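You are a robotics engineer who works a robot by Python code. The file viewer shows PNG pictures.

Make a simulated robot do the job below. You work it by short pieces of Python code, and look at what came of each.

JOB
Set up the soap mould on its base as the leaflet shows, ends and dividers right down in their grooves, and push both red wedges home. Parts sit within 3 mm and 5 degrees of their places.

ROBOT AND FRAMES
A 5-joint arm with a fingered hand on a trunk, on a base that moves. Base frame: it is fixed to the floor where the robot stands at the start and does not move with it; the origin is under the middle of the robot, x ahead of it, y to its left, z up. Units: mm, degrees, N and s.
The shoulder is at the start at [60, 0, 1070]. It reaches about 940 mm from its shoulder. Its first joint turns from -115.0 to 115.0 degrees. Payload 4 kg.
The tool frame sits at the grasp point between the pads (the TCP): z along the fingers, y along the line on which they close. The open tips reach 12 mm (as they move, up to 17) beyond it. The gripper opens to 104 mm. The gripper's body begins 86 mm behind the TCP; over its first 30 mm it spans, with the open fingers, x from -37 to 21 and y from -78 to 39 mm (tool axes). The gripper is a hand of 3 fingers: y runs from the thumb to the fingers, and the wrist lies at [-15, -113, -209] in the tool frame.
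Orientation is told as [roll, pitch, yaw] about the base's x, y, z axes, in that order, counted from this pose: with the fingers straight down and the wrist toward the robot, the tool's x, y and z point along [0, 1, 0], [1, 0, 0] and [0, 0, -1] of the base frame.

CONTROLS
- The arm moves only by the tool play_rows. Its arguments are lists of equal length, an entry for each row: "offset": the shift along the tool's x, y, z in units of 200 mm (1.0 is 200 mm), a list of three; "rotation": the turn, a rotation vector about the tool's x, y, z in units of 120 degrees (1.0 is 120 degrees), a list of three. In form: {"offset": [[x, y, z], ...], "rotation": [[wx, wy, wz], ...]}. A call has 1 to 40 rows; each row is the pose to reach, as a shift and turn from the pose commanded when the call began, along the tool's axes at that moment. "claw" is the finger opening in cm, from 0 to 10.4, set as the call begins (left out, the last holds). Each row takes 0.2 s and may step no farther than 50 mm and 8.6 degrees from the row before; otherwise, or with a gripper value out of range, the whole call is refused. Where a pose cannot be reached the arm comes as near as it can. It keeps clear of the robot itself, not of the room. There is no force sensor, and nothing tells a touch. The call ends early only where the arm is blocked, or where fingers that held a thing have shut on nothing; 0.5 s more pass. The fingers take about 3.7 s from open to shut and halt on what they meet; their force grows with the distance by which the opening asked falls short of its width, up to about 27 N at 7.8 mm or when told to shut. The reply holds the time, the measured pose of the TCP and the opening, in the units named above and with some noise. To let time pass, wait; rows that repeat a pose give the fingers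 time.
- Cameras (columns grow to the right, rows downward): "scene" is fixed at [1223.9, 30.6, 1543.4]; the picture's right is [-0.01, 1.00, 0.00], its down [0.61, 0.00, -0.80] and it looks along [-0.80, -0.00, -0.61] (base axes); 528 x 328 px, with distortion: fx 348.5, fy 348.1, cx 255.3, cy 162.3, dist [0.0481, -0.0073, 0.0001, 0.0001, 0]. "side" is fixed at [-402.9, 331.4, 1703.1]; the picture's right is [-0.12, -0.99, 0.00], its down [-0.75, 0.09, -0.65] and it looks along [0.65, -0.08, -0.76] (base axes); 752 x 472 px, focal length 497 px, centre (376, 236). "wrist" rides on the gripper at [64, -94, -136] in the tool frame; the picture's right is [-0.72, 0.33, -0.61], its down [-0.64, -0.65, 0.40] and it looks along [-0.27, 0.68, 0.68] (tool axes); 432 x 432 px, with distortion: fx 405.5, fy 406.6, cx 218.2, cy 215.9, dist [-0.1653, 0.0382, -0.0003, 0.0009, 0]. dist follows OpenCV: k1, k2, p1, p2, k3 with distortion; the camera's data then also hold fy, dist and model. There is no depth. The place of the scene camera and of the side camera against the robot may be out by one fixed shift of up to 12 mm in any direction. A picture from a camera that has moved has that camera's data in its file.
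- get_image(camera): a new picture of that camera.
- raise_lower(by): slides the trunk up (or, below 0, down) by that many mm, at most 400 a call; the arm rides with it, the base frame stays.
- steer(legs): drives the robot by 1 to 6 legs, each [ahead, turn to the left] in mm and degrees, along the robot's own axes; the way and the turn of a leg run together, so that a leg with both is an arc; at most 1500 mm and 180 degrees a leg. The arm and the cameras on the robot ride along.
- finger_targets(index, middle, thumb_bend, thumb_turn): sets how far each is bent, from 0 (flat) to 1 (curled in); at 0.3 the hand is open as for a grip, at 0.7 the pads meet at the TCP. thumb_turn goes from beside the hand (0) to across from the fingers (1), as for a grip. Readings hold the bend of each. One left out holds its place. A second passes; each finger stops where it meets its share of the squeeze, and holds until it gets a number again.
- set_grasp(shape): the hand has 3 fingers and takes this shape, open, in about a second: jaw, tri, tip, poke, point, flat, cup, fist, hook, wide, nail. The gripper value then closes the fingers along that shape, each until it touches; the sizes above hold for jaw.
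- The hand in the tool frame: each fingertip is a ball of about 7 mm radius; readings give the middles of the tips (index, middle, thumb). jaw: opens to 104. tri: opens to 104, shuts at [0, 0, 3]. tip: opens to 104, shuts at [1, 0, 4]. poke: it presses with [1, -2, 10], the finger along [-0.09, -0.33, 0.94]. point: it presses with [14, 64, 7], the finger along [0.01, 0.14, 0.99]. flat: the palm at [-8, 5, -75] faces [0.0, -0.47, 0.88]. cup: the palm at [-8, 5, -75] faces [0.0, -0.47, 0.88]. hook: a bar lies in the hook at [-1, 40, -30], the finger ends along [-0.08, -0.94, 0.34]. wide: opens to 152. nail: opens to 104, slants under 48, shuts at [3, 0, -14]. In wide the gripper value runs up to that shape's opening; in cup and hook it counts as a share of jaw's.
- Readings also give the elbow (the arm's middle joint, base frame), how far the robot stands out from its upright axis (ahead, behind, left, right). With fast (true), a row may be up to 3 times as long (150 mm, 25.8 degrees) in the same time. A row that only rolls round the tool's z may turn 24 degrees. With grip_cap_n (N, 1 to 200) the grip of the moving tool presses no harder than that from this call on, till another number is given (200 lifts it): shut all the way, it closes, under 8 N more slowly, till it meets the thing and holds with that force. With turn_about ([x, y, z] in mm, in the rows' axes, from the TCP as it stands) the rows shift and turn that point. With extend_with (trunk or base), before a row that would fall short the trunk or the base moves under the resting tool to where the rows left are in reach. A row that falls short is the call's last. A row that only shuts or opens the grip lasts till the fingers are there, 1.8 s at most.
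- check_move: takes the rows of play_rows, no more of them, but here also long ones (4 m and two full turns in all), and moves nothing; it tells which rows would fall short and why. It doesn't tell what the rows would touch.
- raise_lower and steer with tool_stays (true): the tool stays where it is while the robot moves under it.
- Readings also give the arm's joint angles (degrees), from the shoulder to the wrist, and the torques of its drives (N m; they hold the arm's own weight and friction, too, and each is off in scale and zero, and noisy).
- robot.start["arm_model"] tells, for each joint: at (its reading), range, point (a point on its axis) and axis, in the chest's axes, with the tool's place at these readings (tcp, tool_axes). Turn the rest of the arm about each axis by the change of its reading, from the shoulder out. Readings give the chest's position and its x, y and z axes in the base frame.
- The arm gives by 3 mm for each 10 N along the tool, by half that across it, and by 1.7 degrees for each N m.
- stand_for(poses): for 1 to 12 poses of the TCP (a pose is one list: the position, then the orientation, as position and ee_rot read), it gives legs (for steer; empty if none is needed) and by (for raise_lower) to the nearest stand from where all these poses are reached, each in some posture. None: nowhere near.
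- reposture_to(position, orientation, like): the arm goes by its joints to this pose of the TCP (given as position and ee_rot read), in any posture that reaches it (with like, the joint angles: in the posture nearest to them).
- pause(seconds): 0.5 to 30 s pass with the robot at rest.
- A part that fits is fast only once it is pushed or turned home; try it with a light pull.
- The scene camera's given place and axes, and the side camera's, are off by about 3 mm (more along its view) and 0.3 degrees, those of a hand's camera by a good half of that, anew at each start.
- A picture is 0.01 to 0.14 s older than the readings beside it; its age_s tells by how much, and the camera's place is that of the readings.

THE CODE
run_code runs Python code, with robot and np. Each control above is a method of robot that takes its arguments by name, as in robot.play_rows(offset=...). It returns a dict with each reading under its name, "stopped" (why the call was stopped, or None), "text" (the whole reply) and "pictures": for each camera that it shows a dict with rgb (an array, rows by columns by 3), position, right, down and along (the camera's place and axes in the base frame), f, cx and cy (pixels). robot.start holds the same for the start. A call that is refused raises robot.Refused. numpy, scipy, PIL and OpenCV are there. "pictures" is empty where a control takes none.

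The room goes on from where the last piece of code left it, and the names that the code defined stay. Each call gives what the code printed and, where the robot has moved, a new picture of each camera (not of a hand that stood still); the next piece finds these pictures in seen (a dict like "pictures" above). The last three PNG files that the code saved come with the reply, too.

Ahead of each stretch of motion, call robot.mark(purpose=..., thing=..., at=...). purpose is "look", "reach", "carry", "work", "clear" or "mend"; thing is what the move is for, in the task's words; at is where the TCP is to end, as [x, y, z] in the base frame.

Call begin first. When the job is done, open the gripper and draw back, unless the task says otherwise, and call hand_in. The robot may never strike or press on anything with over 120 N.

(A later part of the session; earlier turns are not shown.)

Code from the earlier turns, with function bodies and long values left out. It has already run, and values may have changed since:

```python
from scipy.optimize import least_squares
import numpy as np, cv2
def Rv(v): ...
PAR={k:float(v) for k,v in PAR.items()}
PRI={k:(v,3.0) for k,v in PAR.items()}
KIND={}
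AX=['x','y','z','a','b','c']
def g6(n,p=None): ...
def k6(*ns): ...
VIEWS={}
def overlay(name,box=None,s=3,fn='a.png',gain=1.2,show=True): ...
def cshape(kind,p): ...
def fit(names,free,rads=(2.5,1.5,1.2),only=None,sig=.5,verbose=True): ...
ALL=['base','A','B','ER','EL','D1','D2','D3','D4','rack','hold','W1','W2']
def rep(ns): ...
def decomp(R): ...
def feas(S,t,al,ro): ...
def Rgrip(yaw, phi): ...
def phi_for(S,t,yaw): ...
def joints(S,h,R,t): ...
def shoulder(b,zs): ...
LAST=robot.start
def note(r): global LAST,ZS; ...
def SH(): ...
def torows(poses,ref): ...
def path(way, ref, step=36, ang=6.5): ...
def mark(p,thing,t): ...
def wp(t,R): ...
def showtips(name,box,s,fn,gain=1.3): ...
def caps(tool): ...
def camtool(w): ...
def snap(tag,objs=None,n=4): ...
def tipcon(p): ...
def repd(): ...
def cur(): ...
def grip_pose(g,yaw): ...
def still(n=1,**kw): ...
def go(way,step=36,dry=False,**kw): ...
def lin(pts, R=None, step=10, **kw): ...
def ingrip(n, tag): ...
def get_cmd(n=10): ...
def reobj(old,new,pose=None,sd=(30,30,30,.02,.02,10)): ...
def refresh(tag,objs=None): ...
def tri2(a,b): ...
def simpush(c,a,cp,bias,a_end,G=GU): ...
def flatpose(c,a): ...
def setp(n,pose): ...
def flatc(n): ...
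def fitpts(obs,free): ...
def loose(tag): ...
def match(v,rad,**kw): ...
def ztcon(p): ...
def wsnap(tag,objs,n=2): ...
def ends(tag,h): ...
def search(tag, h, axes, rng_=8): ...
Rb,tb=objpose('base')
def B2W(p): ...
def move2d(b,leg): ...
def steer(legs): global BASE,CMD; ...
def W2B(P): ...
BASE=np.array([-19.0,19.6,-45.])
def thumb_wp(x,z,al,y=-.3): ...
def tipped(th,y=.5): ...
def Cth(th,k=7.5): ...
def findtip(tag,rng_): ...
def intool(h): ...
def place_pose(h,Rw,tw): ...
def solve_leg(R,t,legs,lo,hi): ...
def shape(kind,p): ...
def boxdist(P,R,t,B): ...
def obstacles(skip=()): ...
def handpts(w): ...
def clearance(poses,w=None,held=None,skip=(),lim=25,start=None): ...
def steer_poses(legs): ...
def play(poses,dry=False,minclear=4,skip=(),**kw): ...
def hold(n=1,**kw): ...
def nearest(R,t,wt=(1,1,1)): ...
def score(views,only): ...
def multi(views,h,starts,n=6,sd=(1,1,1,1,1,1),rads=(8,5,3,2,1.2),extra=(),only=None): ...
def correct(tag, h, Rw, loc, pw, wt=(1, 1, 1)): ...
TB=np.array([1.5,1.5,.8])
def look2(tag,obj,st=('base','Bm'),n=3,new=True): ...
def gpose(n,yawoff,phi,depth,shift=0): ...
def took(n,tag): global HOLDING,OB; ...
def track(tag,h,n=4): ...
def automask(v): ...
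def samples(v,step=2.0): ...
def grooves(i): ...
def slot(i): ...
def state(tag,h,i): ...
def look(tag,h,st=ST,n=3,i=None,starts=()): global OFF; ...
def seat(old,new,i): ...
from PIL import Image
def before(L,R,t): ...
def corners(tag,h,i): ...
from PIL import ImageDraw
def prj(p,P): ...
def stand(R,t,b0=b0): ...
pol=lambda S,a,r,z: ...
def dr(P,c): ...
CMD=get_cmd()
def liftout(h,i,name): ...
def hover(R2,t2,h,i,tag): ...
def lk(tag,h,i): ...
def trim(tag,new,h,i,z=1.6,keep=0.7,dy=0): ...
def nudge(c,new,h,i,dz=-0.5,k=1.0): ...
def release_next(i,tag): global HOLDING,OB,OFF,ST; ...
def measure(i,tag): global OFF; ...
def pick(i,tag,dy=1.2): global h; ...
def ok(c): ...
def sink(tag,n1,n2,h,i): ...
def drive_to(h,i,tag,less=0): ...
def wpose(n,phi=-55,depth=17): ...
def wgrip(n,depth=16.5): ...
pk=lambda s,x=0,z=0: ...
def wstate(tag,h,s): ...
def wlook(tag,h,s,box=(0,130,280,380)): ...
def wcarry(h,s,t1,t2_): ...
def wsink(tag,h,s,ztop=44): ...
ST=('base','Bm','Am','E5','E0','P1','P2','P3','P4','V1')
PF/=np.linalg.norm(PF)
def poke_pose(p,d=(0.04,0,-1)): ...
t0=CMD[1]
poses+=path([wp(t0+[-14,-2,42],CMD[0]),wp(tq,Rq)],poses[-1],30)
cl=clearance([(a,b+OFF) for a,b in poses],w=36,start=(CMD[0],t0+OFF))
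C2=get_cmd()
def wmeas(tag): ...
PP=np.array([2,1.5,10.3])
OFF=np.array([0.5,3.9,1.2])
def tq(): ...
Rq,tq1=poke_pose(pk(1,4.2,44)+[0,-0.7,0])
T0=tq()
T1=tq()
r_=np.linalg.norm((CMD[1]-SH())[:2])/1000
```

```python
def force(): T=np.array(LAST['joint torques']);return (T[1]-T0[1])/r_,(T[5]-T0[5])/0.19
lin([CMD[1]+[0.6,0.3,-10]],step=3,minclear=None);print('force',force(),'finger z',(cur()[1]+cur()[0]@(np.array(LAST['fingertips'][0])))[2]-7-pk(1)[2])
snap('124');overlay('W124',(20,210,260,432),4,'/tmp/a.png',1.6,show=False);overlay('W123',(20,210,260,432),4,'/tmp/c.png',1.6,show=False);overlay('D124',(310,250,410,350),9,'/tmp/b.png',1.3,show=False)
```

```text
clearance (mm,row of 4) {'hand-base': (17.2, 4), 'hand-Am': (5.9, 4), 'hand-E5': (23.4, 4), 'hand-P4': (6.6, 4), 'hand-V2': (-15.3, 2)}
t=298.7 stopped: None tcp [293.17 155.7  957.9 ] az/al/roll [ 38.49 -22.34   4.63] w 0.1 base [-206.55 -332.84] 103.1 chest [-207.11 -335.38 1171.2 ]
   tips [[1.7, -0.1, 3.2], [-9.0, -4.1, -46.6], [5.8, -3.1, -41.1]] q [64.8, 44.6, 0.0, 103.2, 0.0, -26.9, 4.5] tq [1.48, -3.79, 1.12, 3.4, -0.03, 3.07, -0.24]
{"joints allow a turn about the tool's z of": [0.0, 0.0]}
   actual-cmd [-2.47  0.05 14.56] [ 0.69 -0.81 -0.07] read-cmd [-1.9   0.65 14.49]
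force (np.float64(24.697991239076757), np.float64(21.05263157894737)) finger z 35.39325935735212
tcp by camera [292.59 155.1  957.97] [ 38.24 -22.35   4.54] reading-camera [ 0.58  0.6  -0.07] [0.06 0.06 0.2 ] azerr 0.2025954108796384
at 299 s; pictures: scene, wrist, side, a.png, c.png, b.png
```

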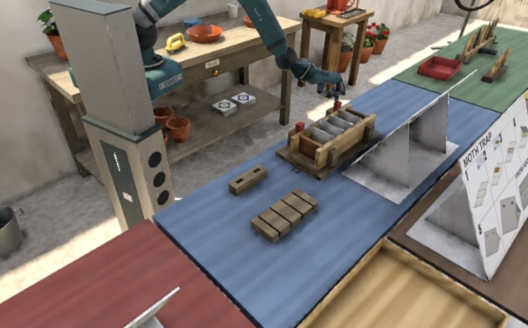

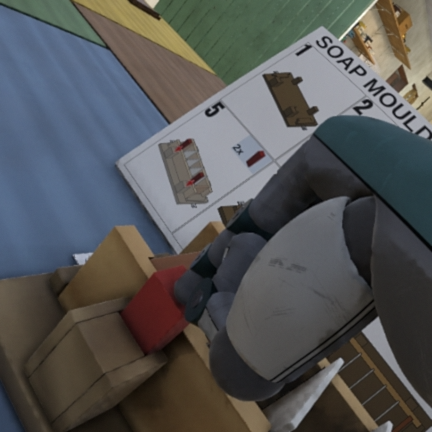

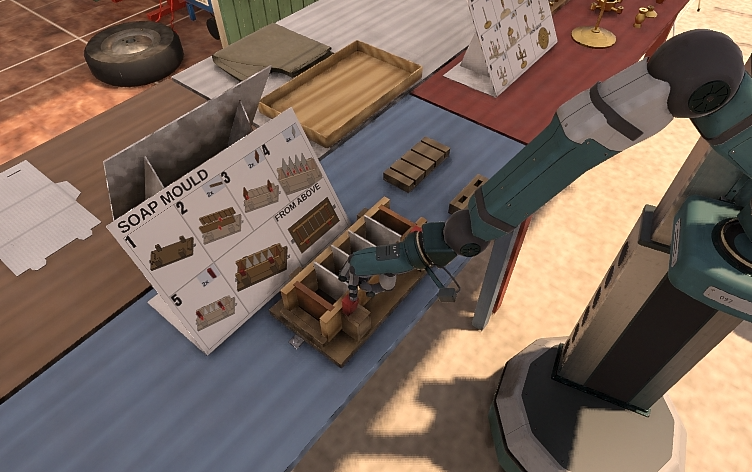

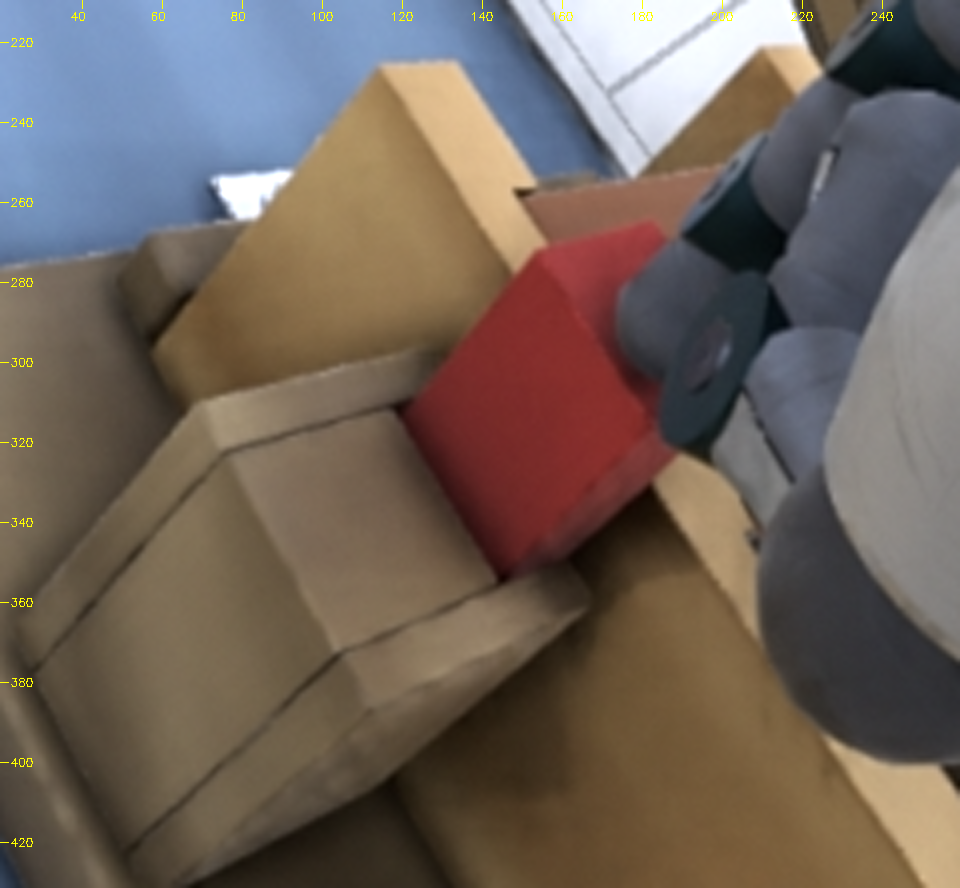

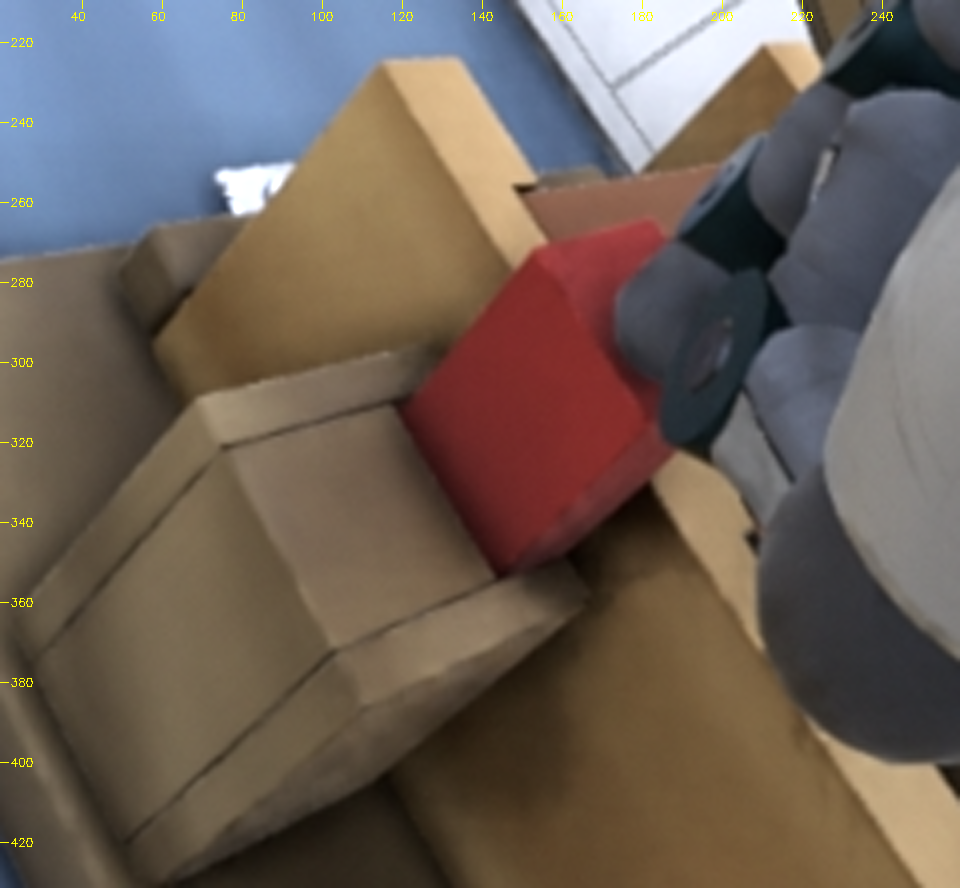

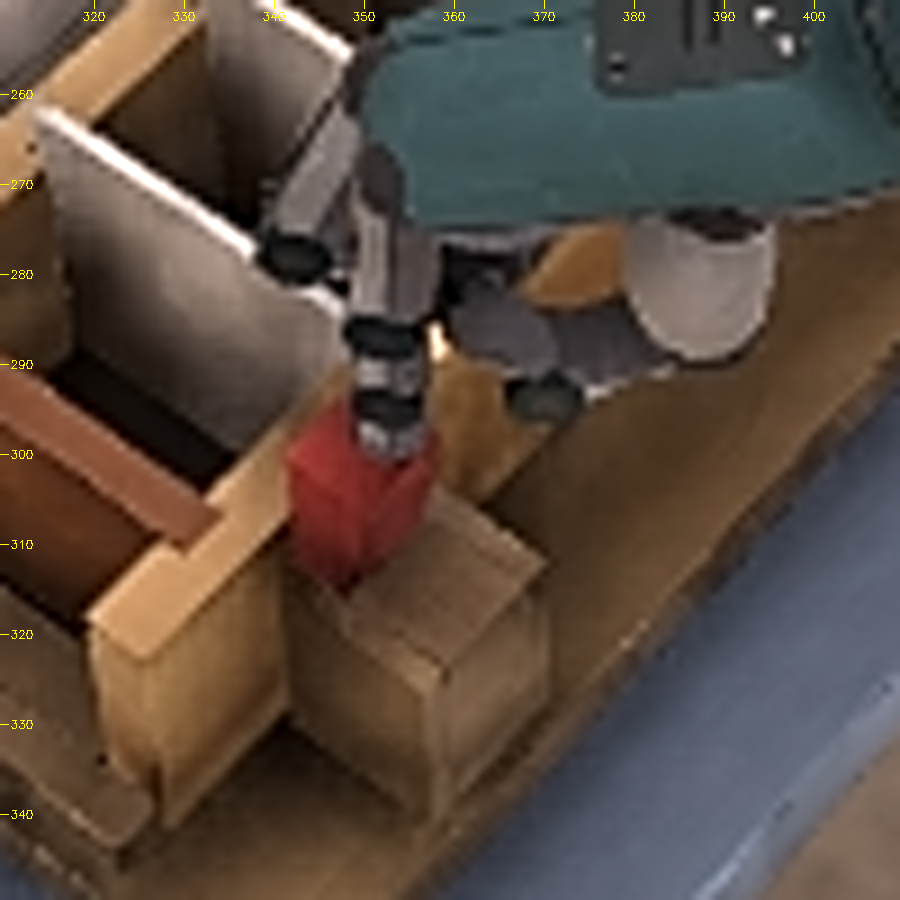

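```python
v=VIEWS['W124']
def pokemask(tag):
    m=np.zeros((432,432),np.uint8)
    cv2.fillPoly(m,[np.array([(432,125),(335,108),(305,130),(250,190),(205,236),(186,264),(170,282),(170,300),(181,310),(182,324),(204,336),(205,375),(225,400),(265,408),(300,380),(380,310),(420,432),(432,432)],np.int32)],1)
    VIEWS['W'+tag]['mask2']=m
def wfit(tag,ws,z0=37):
    pokemask(tag);V=[k+tag for k in 'WSD'];Tn='T'+tag;setp(Tn,[*TB,0,0,0]);PRI.update({Tn+'.'+a:(PRI[Tn+'.'+a][0],s) for a,s in zip(AX,(1.5,1.5,1.5,.25,.25,.25))})
    for n in ws: PAR[n+'.z']=pk(1)[2]+z0;PRI[n+'.z']=(PAR[n+'.z'],10)
    fit(V[:1],k6(Tn),rads=(6,4,2,1.2),only=['base','Am'])
    fit(V,k6(Tn,*ws)+['Am.x','Am.c','Am.b','Am.y','Bm.x','Bm.c'],rads=(3,2,1.2),only=['base','Am','Bm',*ws]);rep([Tn,'Am','Bm'])
    for n in ws: print(n,(g6(n)[:3]-pk(1 if n=='V2' else -1))@Rb,g6(n)[3:])
    print('slot lengths',slot(0)[2],slot(5)[2])
wfit('124',['V2']);overlay('W124',(20,210,260,432),4,'/tmp/a.png',1.6)
overlay('W47',(0,290,180,432),6,'/tmp/b.png',1.6,show=False) if 'W47' in VIEWS else None
overlay('W64',(120,210,260,432),5,'/tmp/c.png',1.6,show=False)
```

```text
{'W124': (546, 0.28)}
{'W124': (711, 0.21), 'S124': (240, 0.15), 'D124': (532, 0.16)}
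T124 [ 2.11  2.82  1.21  0.13 -0.01  0.18]
Am [315.77  59.72 858.59  -0.01  -0.03  -0.3 ]
Bm [415.57  59.76 858.67   0.     0.01 179.67]
V2 [ 5.04 -0.67 36.94] [-0.22 -4.23 -0.34]
slot lengths 95.99834925066641 96.15443334698203
at 299 s; pictures: a.png, b.png, c.png
```

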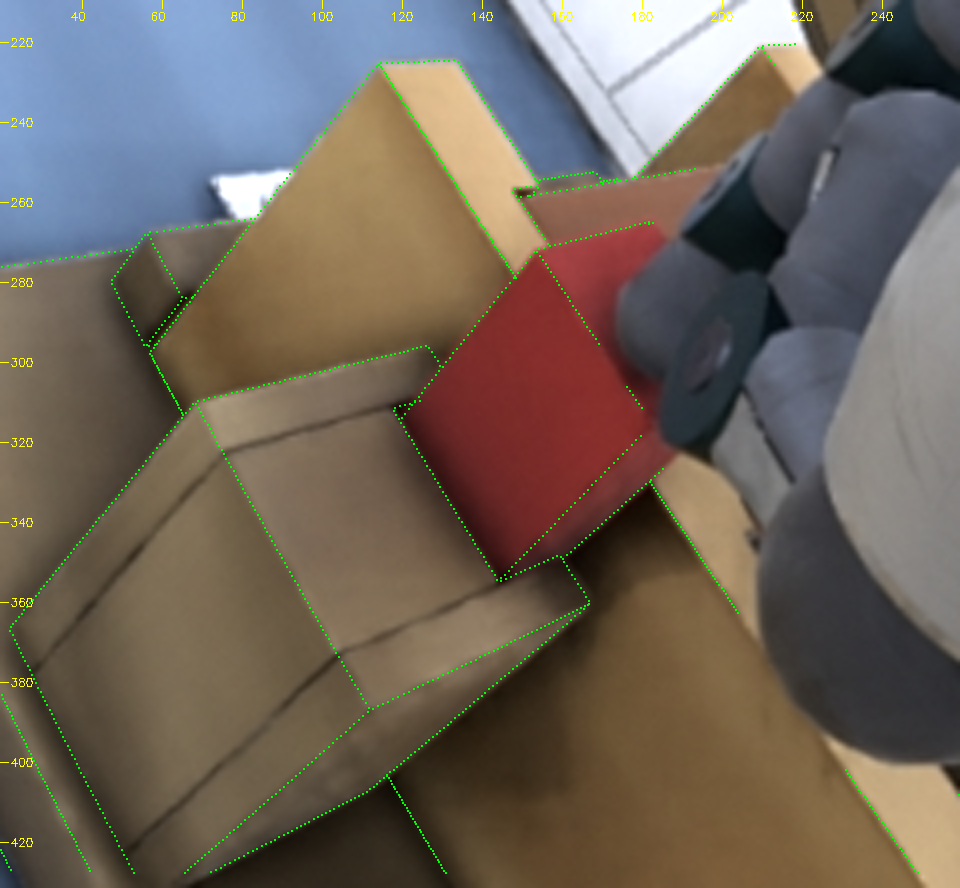

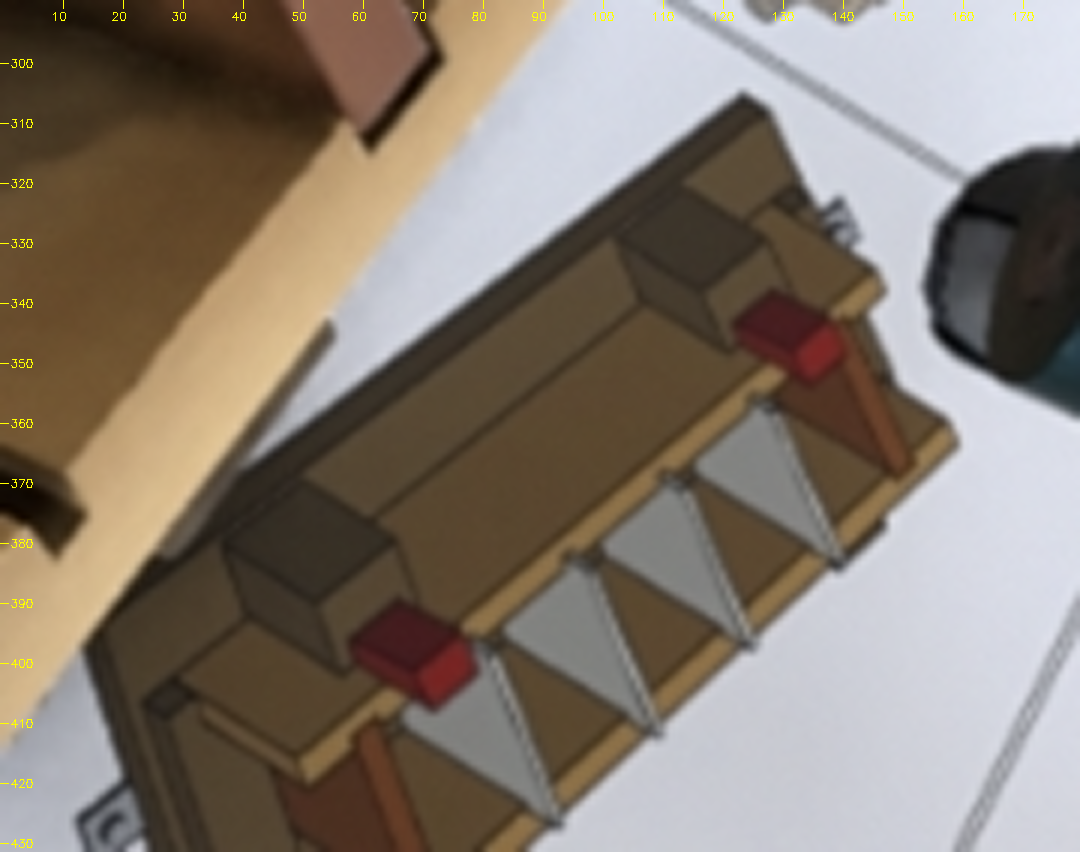

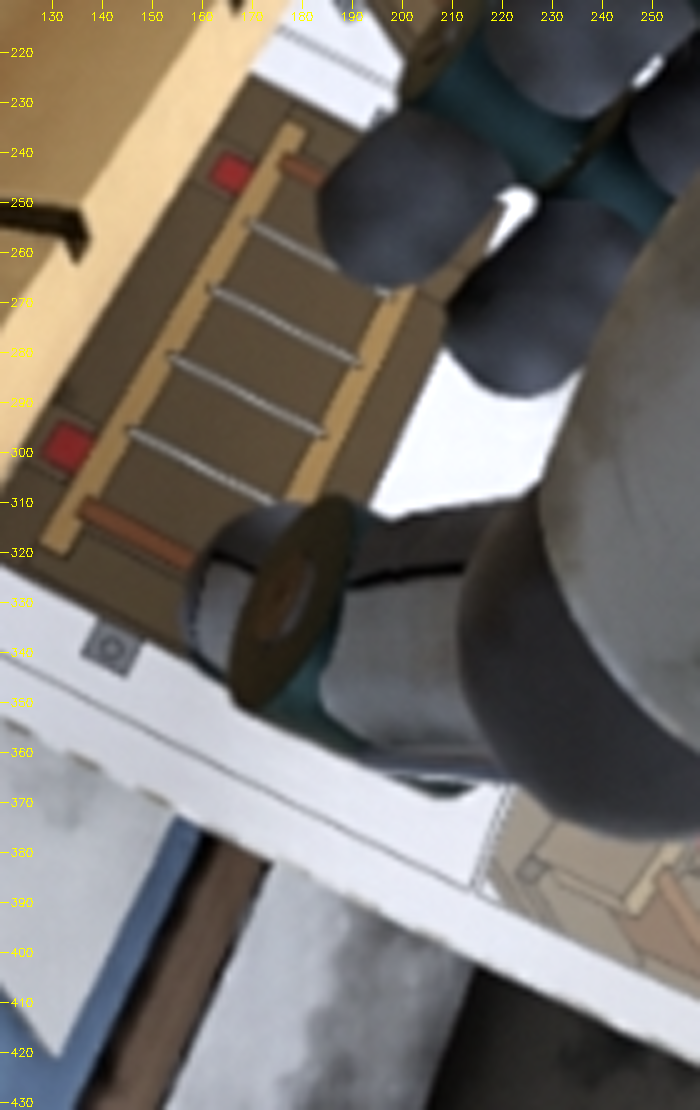

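```python
v=VIEWS['W47']
def ud(q): q=(np.array(q,float)/6+[0,290]-.5).reshape(-1,1,2);return cv2.undistortPoints(q,v['K'],v['d']).reshape(-1,2)*405
C=[((765,113),(-105.7,179.8,0)),((745,93),(-105.7,179.8,-17.5)),((102,637),(-105.7,-179.8,0)),((878,270),(-58.6,160.2,70)),((886,293),(-42.8,160.2,70)),((948,420),(41.3,160.2,70)),((960,442),(57.1,160.2,70)),((297,755),(-58.6,-160.2,70)),((307,783),(-42.8,-160.2,70)),((317,601),(-100.5,-124.3,54.8)),((394,542),(-100.5,-84.3,54.8)),((225,541),(-100.5,-124.3,0)),((302,482),(-100.5,-84.3,0)),((342,675),(-62.1,-124.3,54.8)),((703,286),(-100.5,84.3,54.8)),((767,236),(-100.5,124.3,54.8)),((613,237),(-100.5,84.3,0)),((683,186),(-100.5,124.3,0))]
q=ud([c[0] for c in C]);X=np.array([c[1] for c in C],float)
def pj(p,X): P=np.r_[p,1].reshape(3,4);y=np.c_[X/100,np.ones(len(X))]@P.T;return y[:,:2]/y[:,2:]
A=np.linalg.lstsq(np.c_[X/100,np.ones(len(X))],q,rcond=None)[0].T
s_=least_squares(lambda p:(pj(p,X)-q).ravel(),np.r_[A.ravel(),0,0,0]);print(np.std(s_.fun))
for y0,Q in ((-104.3,[(421,672),(468,635),(435,711),(480,675)]),(104.3,[(793,349),(832,317),(808,383),(846,352)])):
    def top(z): return np.array([[-73.8+4.9,y0,54.8+z[0]]])+np.array([[-10.3,-11.8,0],[-10.3,11.8,0],[10.3,-11.8,0],[10.3,11.8,0]])@Rv([0,-4.3,0]).T
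    r=least_squares(lambda z:(pj(s_.x,top(z))-ud(Q)).ravel(),[36]);print(r.x,np.std(r.fun))
```

```text
0.5303746818913015
[43.12] 0.5177858755960816
[41.55] 0.2255851053699622
at 299 s; pictures: none, as the robot has not moved
```

```python
PP=np.array([1.2,-2.5,9.8]);OFF=np.array([0.3,3.9,1.2])
PAR['V1.z']=pk(-1)[2]+40
Rq,tq2=poke_pose(pk(-1,4.3,44)+[0,-0.5,0]);mark('work','right red wedge',tq2-[0,0,8])
t0=CMD[1].copy();poses=[(CMD[0],t0+[0,0,z]) for z in (8,20,30)]
poses+=path([wp(t0+[-4,-25,40],CMD[0]),wp(tq2+[-4,25,19],Rq),wp(tq2+[0,0,8],Rq)],poses[-1],40)+[(Rq,tq2)]
play(poses,minclear=None);T0=np.array(LAST['joint torques']);r_=np.linalg.norm((CMD[1]-SH())[:2])/1000
snap('125');wfit('125',['V1'],40);overlay('W125',(20,210,260,432),4,'/tmp/c.png',1.6)
lin([tq2+[1,0.3,-19]],step=3,minclear=None);print('force',force())
snap('126');wfit('126',['V1','V2'],37);overlay('W126',(20,210,260,432),4,'/tmp/a.png',1.6);overlay('D126',(270,185,460,375),5,'/tmp/b.png',1.3)
```

```text
clearance (mm,row of 12) {'hand-base': (21.2, 1), 'hand-Am': (9.9, 1), 'hand-P4': (7.5, 1), 'hand-V1': (-0.3, 12), 'hand-V2': (-10.3, 1)}
t=301.6 stopped: None tcp [294.51 -51.69 965.1 ] az/al/roll [ 21.59 -21.39   5.48] w 0.1 base [-206.55 -332.84] 103.1 chest [-204.35 -333.33 1169.7 ]
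   tips [[2.5, 0.7, 3.1], [-9.0, -4.1, -46.6], [5.8, -3.1, -41.1]] q [81.5, 32.7, 0.0, 126.4, 0.0, -37.5, 5.4] tq [1.83, -16.51, 1.28, -3.41, -0.02, -1.0, 0.12]
{"joints allow a turn about the tool's z of": [0.0, 0.0]}
   actual-cmd [-1.67  0.61  1.18] [ 0.16  0.36 -0.11] read-cmd [-1.06 -0.93 -0.31]
tcp by camera [293.9  -50.15 966.6 ] [ 21.54 -21.35   5.51] reading-camera [ 0.61 -1.54 -1.5 ] [-0.02 -0.05  0.07] azerr 0.05790706474675744
{'W125': (433, 0.17)}
{'W125': (709, 0.16), 'S125': (239, 0.16), 'D125': (693, 0.15)}
T125 [ 2.22  2.12 -0.54  0.1  -0.2   0.25]
Am [316.11  60.26 858.59  -0.01  -0.27  -0.26]
Bm [415.6   59.76 858.67   0.     0.01 179.68]
V1 [ 3.22 -0.04 38.64] [-0.04 -4.55  0.01]
slot lengths 95.91187760158513 96.19130536678732
clearance (mm,row of 7) {'hand-base': (20.2, 7), 'hand-Am': (8.8, 7), 'hand-E0': (12.7, 7), 'hand-P1': (18.4, 7), 'hand-V1': (-11.9, 6)}
t=303.2 stopped: None tcp [295.43 -49.64 958.  ] az/al/roll [ 21.54 -22.58   5.25] w 0.1 base [-206.62 -332.76] 103.1 chest [-207.75 -333.75 1170.4 ]
   tips [[0.9, 0.5, 2.9], [-9.0, -4.1, -46.6], [5.8, -3.1, -41.1]] q [81.5, 34.8, 0.0, 125.9, 0.0, -40.1, 5.3] tq [0.52, -2.76, 1.15, 3.3, -0.01, 3.21, -0.19]
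{"joints allow a turn about the tool's z of": [0.0, 0.0]}
   actual-cmd [-2.27 -0.26 12.56] [ 0.49 -0.77 -0.02] read-cmd [-1.14  0.82 11.59]
force (np.float64(24.557386564604545), np.float64(22.157894736842106))
tcp by camera [294.3  -50.72 958.98] [ 21.56 -22.52   5.39] reading-camera [ 1.13  1.08 -0.98] [-0.08 -0.1   0.04] azerr -0.06679511108720249
{'W126': (420, 0.17)}
{'W126': (706, 0.17), 'S126': (244, 0.16), 'D126': (715, 0.17)}
T126 [ 2.46  2.79 -0.34  0.06  0.04  0.2 ]
Am [316.14  60.08 858.59  -0.01  -0.02  -0.33]
Bm [415.62  59.76 858.67   0.     0.01 179.66]
V1 [ 3.45 -0.22 38.65] [-0.13 -4.44  0.12]
V2 [ 4.54 -0.02 37.8 ] [-0.09 -4.29 -0.19]
slot lengths 95.71987057685355 95.76890331590646
at 303 s; pictures: scene, wrist, side, c.png, a.png, b.png
```

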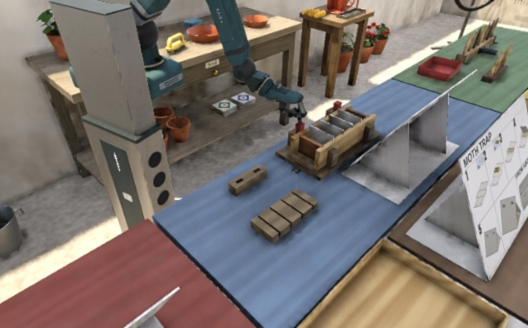

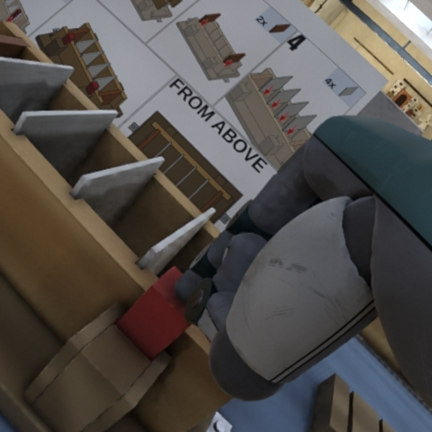

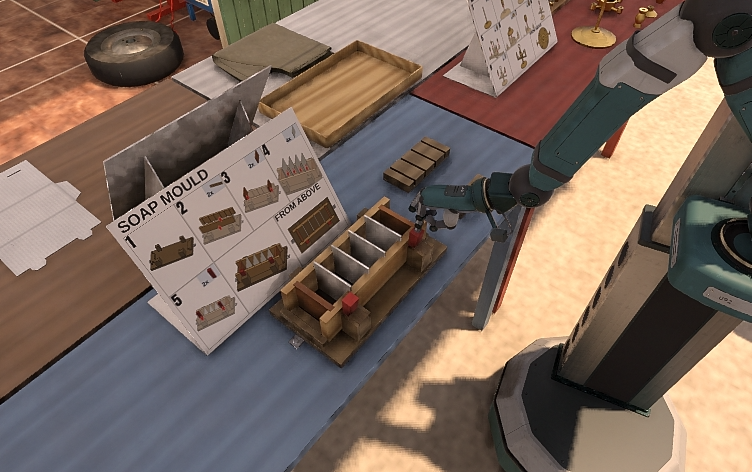

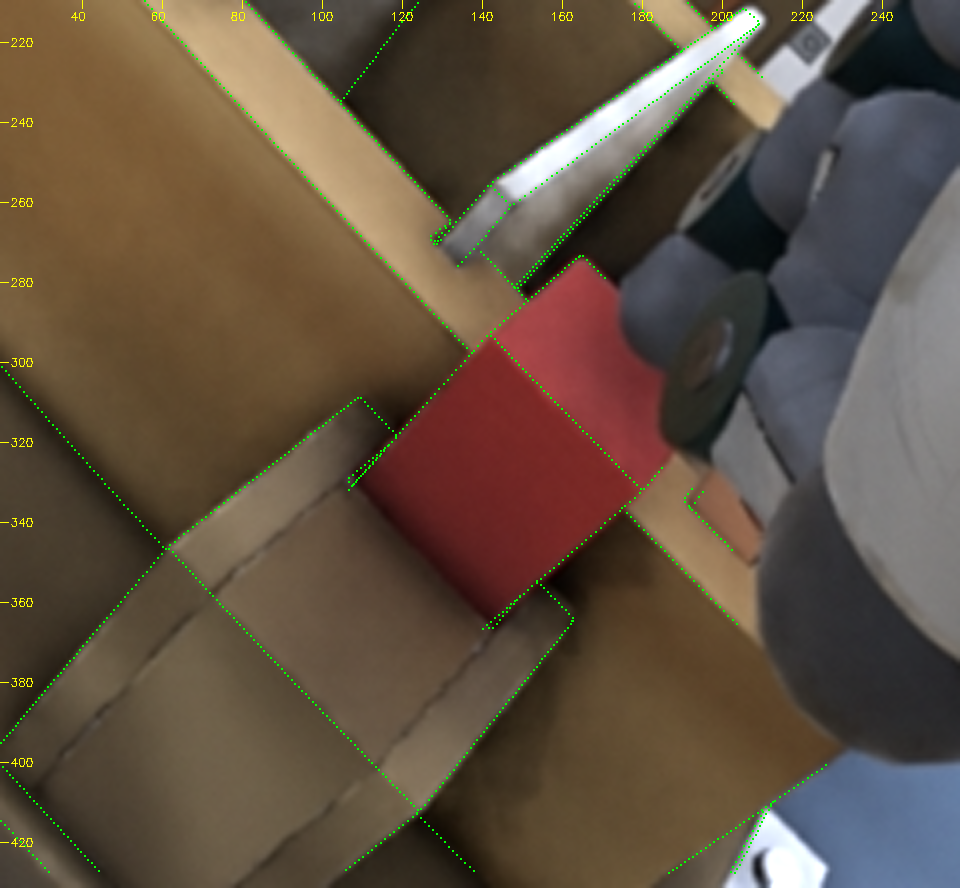

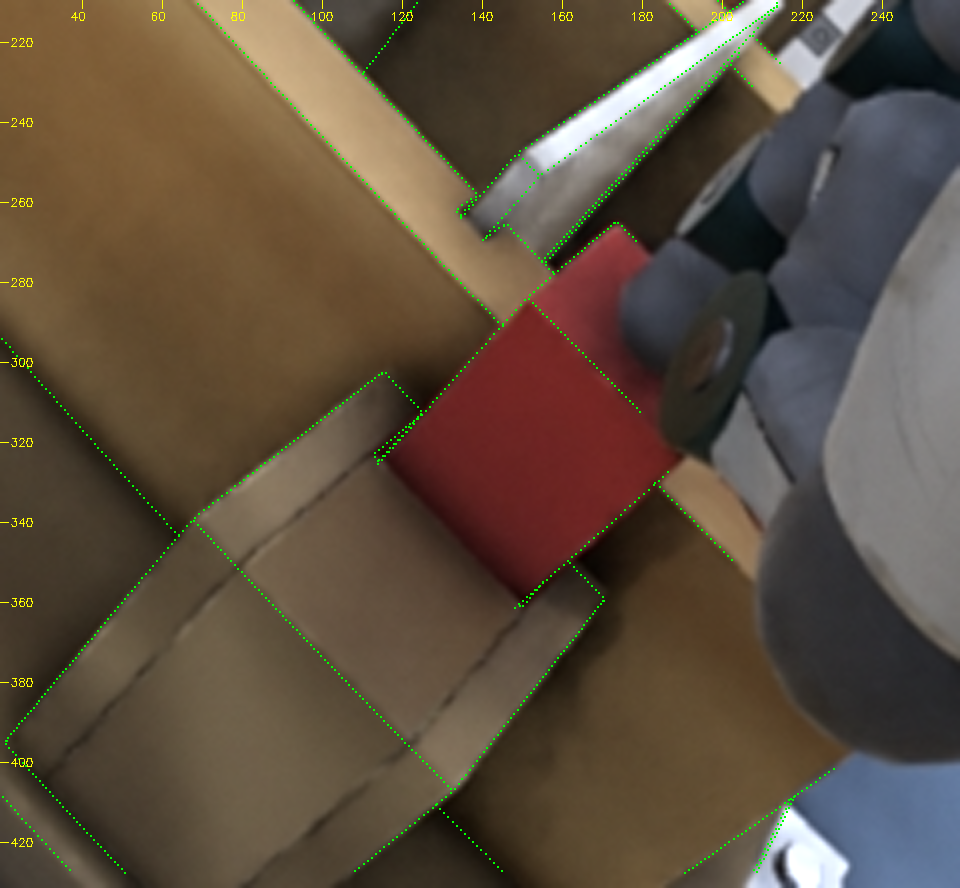

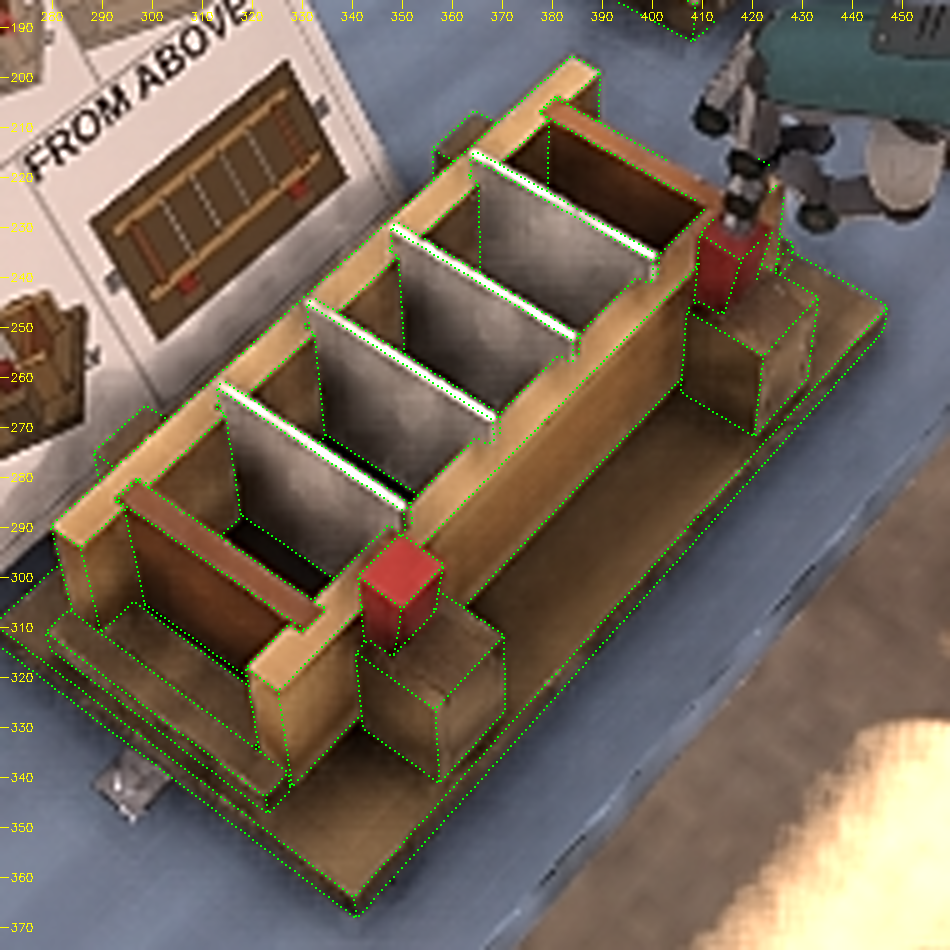

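```python
img=VIEWS['W47']['img'].astype(np.float32);print(img.max(),img[402,75],img[348,136],img[395,67])
big=cv2.resize(img[290:432,0:180],None,fx=6,fy=6,interpolation=cv2.INTER_CUBIC)
# refine the drawing's camera on its dark outlines
lum=cv2.GaussianBlur(np.log(big.mean(2)+3),(0,0),1.5);ridge=lum-cv2.GaussianBlur(lum,(0,0),9)
from scipy import ndimage as ndi
red=big[...,0]-big[...,1];thr=(red[672,450]+red[640,405])/2;lab,n=ndi.label(red>thr)
cs=[ndi.center_of_mass(lab==lab[y,x])[::-1] for x,y in ((450,672),(820,350))];print(cs)
for y0,c_ in zip((-104.3,104.3),cs):
    r=least_squares(lambda z:(pj(s_.x,np.array([[-73.8+z[0],y0,54.8+z[1]]]))-ud([np.array(c_)+.5])).ravel(),[5,36]);print('x,z',r.x)
for y0,a,b in zip((-78,-26,26,78),((487,646),(583,563),(681,479),(769,404)),((558,824),(657,735),(750,646),(840,566))):
    r=least_squares(lambda z:(pj(s_.x,np.array([[-48,y0,z[0]],[46.5,y0,z[0]]]))-ud([a,b])).ravel(),[84]);print('divider top',r.x,np.std(r.fun))
def topx(X):
    q=pj(s_.x,np.array(X,float))/405;p,_=cv2.projectPoints(np.c_[q,np.ones(len(q))],np.zeros(3),np.zeros(3),v['K'],v['d']);return (p.reshape(-1,2)+.5-[0,290])*6
im=Image.fromarray(np.clip(big*2.2*(255/max(img.max(),1) if img.max()<2 else 1),0,255).astype(np.uint8));d=ImageDraw.Draw(im)
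for y0 in (-104.3,104.3):
  for z,col in ((37,'lime'),):
    E=cshape(KIND['V1'],PAR)@Rv([0,-4.3,0]).T+[-73.8+4.9,y0,54.8+z]
    for e in E:
        P=np.linspace(e[0],e[1],20);P=P[P[:,2]>54.8]
        if len(P):
            for x in topx(P): d.ellipse([x[0]-.7,x[1]-.7,x[0]+.7,x[1]+.7],fill=col)
for x in topx(X): d.ellipse([x[0]-2,x[1]-2,x[0]+2,x[1]+2],fill='cyan')
im.crop((180,130,1000,850)).resize((1230,1080),Image.LANCZOS).save('/tmp/a.png')
```

```text
242.75 [72.75 22.75 21.75] [77.5  24.25 23.25] [42.75 18.25 19.  ]
[(np.float64(444.7341606792946), np.float64(671.421293272371)), (np.float64(818.4265041888805), np.float64(351.983244478294))]
x,z [ 8.67 37.46]
x,z [ 8.15 39.23]
divider top [80.59] 0.6516941160019926
divider top [80.92] 0.7279408980891516
divider top [81.36] 0.5343265767468747
divider top [82.31] 0.5806811262536191
at 303 s; pictures: a.png
```

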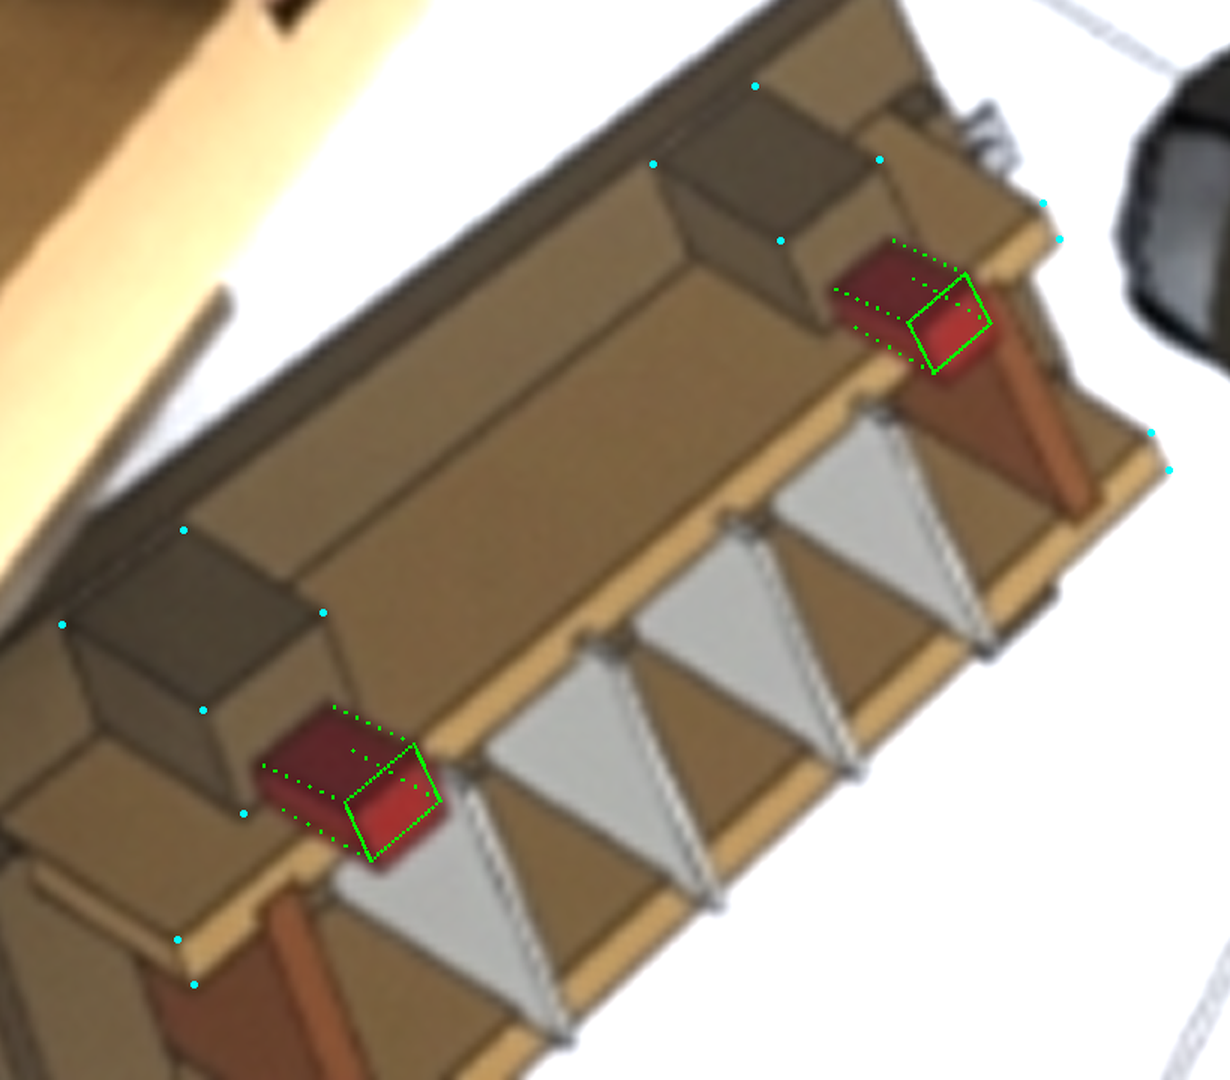

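```python
lin([CMD[1]+[0.7,0.3,-9]],step=3,minclear=None);print('force',force())
snap('127');wfit('127',['V1','V2'],37.5);overlay('W127',(20,210,260,432),4,'/tmp/a.png',1.6)
```

```text
clearance (mm,row of 4) {'hand-base': (11.2, 4), 'hand-Am': (-0.2, 4), 'hand-E0': (5.8, 4), 'hand-P1': (15.7, 4), 'hand-V1': (-10.8, 1)}
t=304.5 stopped: None tcp [296.14 -49.64 958.3 ] az/al/roll [ 21.7  -23.28   5.3 ] w 0.1 base [-206.62 -332.76] 103.1 chest [-207.39 -335.81 1170.4 ]
   tips [[0.9, 0.5, 2.9], [-9.0, -4.1, -46.6], [5.8, -3.1, -41.1]] q [81.5, 35.2, 0.0, 125.8, 0.0, -41.1, 5.3] tq [2.39, 6.08, 1.46, 8.34, -0.03, 6.1, -0.53]
{"joints allow a turn about the tool's z of": [0.0, 0.0]}
   actual-cmd [-3.61  1.18 21.13] [ 0.72 -1.37 -0.06] read-cmd [-1.13  0.52 20.89]
force (np.float64(40.34555363595757), np.float64(37.368421052631575))
tcp by camera [293.66 -48.98 958.54] [ 21.51 -23.17   5.38] reading-camera [ 2.48 -0.66 -0.24] [-0.02 -0.13  0.23] azerr 0.29689615615188814
{'W127': (415, 0.18)}
{'W127': (696, 0.18), 'S127': (242, 0.15), 'D127': (713, 0.17)}
T127 [ 3.71  1.16  0.53  0.08 -0.21  0.15]
Am [316.12  60.13 858.59  -0.01  -0.04  -0.32]
Bm [415.59  59.76 858.67   0.     0.01 179.64]
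V1 [ 3.45 -0.18 38.66] [ 0.   -4.41  0.16]
V2 [ 4.55 -0.02 37.87] [-0.08 -4.3  -0.19]
slot lengths 95.65546820427052 95.83545986903994
at 304 s; pictures: scene, wrist, side, a.png
```

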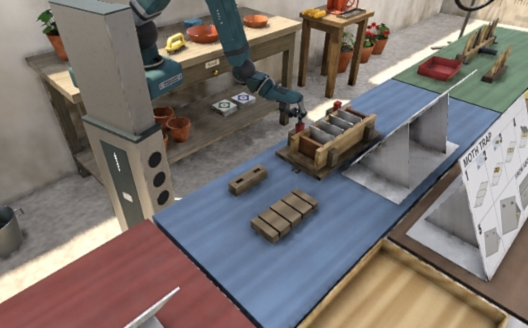

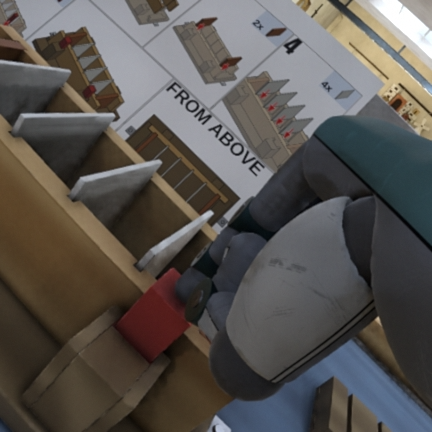

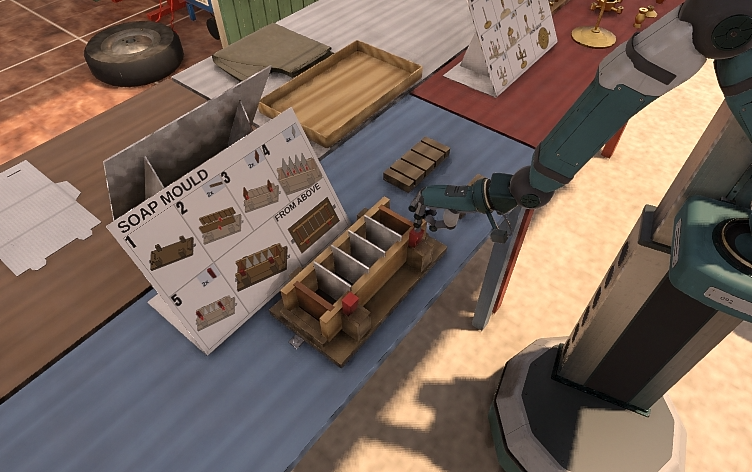

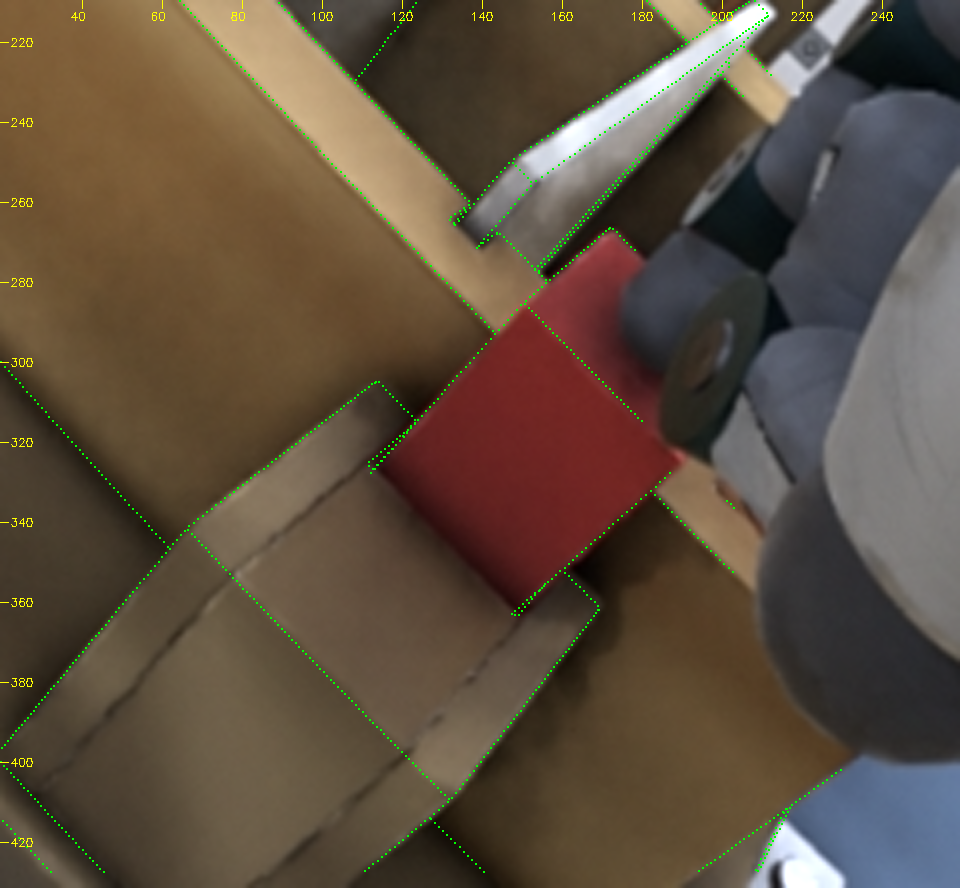

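```python
OFF=np.array([0.3,3.7,1.0])
def ugrip(s,depth=10):
    g=pk(s,5.4,37.3-depth)-OFF;t=g
    for k in range(3):
        f=phi_for(SH(),t,0);R=Rgrip(0,f);t=g-R@np.array([-2,-1.2,3.5])
    print('phi',f,t,joints(SH(),BASE[2],R,t));return R,t
for n,s_ in (('V1',-1),('V2',1)): setp(n,[*pk(s_,4.7,37.3),0,-4.3,-.2])
R,t=ugrip(-1);cl=clearance([(R,t+OFF)],w=32,start=(R,t+OFF+[0,0,40]))
R_,t_=ugrip(1);cl2=clearance([(R_,t_+OFF)],w=32,start=(R_,t_+OFF+[0,0,40]))
mark('reach','right red wedge',t)
t0=CMD[1].copy();poses=[(CMD[0],t0+d) for d in np.array([[-.5,-.2,8],[-1.3,-.5,18],[-1.7,-.6,30]])]
poses+=path([wp(t+[0,0,42],R)],poses[-1],30)
play(poses,minclear=None);clearance([CMD],w=104,start=(CMD[0],CMD[1]+[0,0,1]),lim=40)
note(robot.set_grasp(shape='jaw'))
look('128',None,st=ST+('V2',));overlay('W128',None,2,'/tmp/a.png',1.4)
```

```text
phi 16.484117887693433 [298.43 -46.86 942.93] [ 82.55  34.54 115.8  -10.36  26.18 432.25]
clearance (mm,row of 1) {'hand-base': (20.3, 1), 'hand-Am': (1.2, 1), 'hand-E0': (7.8, 1), 'hand-P1': (8.0, 1), 'hand-V1': (4.6, 1)}
phi 34.331793979435695 [299.29 160.44 943.02] [ 66.37  46.5   98.68 -13.92  48.61 508.95]
clearance (mm,row of 1) {'hand-base': (20.8, 1), 'hand-Am': (-1.3, 1), 'hand-E5': (12.6, 1), 'hand-P4': (-0.5, 1), 'hand-V2': (4.5, 1)}
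clearance (mm,row of 10) {'hand-base': (15.2, 1), 'hand-Am': (3.8, 1), 'hand-E0': (8.6, 1), 'hand-P1': (16.8, 1), 'hand-V1': (-11.1, 1)}
t=307.0 stopped: None tcp [298.05 -47.02 984.2 ] az/al/roll [20.64 -2.99 26.06] w 0.1 base [-206.55 -332.84] 103.1 chest [-204.5  -333.05 1170.1 ]
   tips [[2.0, -1.6, 2.9], [-9.0, -4.1, -46.6], [5.8, -3.1, -41.1]] q [82.4, 28.9, 0.0, 116.1, 0.0, -4.9, 26.1] tq [1.21, -16.98, 1.75, -5.45, -0.02, -0.56, 0.1]
{"joints allow a turn about the tool's z of": [0.0, 0.0]}
   actual-cmd [-1.6   0.31  0.06] [-0.15 -0.01  0.21] read-cmd [-0.39 -0.16 -0.73]
clearance (mm,row of 1) {'hand-P1': (38.2, 1)}
t=307.9 stopped: None tcp [298.05 -47.02 984.3 ] az/al/roll [20.64 -2.99 26.06] w 94.9 base [-206.55 -332.84] 103.1 chest [-204.5  -333.05 1170.1 ]
   tips [[5.0, 56.3, 3.7], [-10.7, 50.5, 4.9], [0.9, -55.7, 2.2]] q [82.4, 28.9, 0.0, 116.1, 0.0, -4.9, 26.1] tq [0.8, -16.46, 1.24, -5.73, -0.05, -0.79, 0.12]
tcp by camera [296.81 -46.55 984.97] [20.67 -2.97 25.97] reading-camera [ 1.24 -0.47 -0.67] [ 0.06 -0.   -0.09] azerr 0.08471646957659118
{'W128': (1188, 0.22), 'S128': (259, 0.17), 'D128': (782, 0.17)}
T128 [ 1.63  1.54  0.06  0.12  0.   -0.03]
tool-cmd [0.01 1.85 0.1 ]
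at 308 s; pictures: scene, wrist, side, a.png
```

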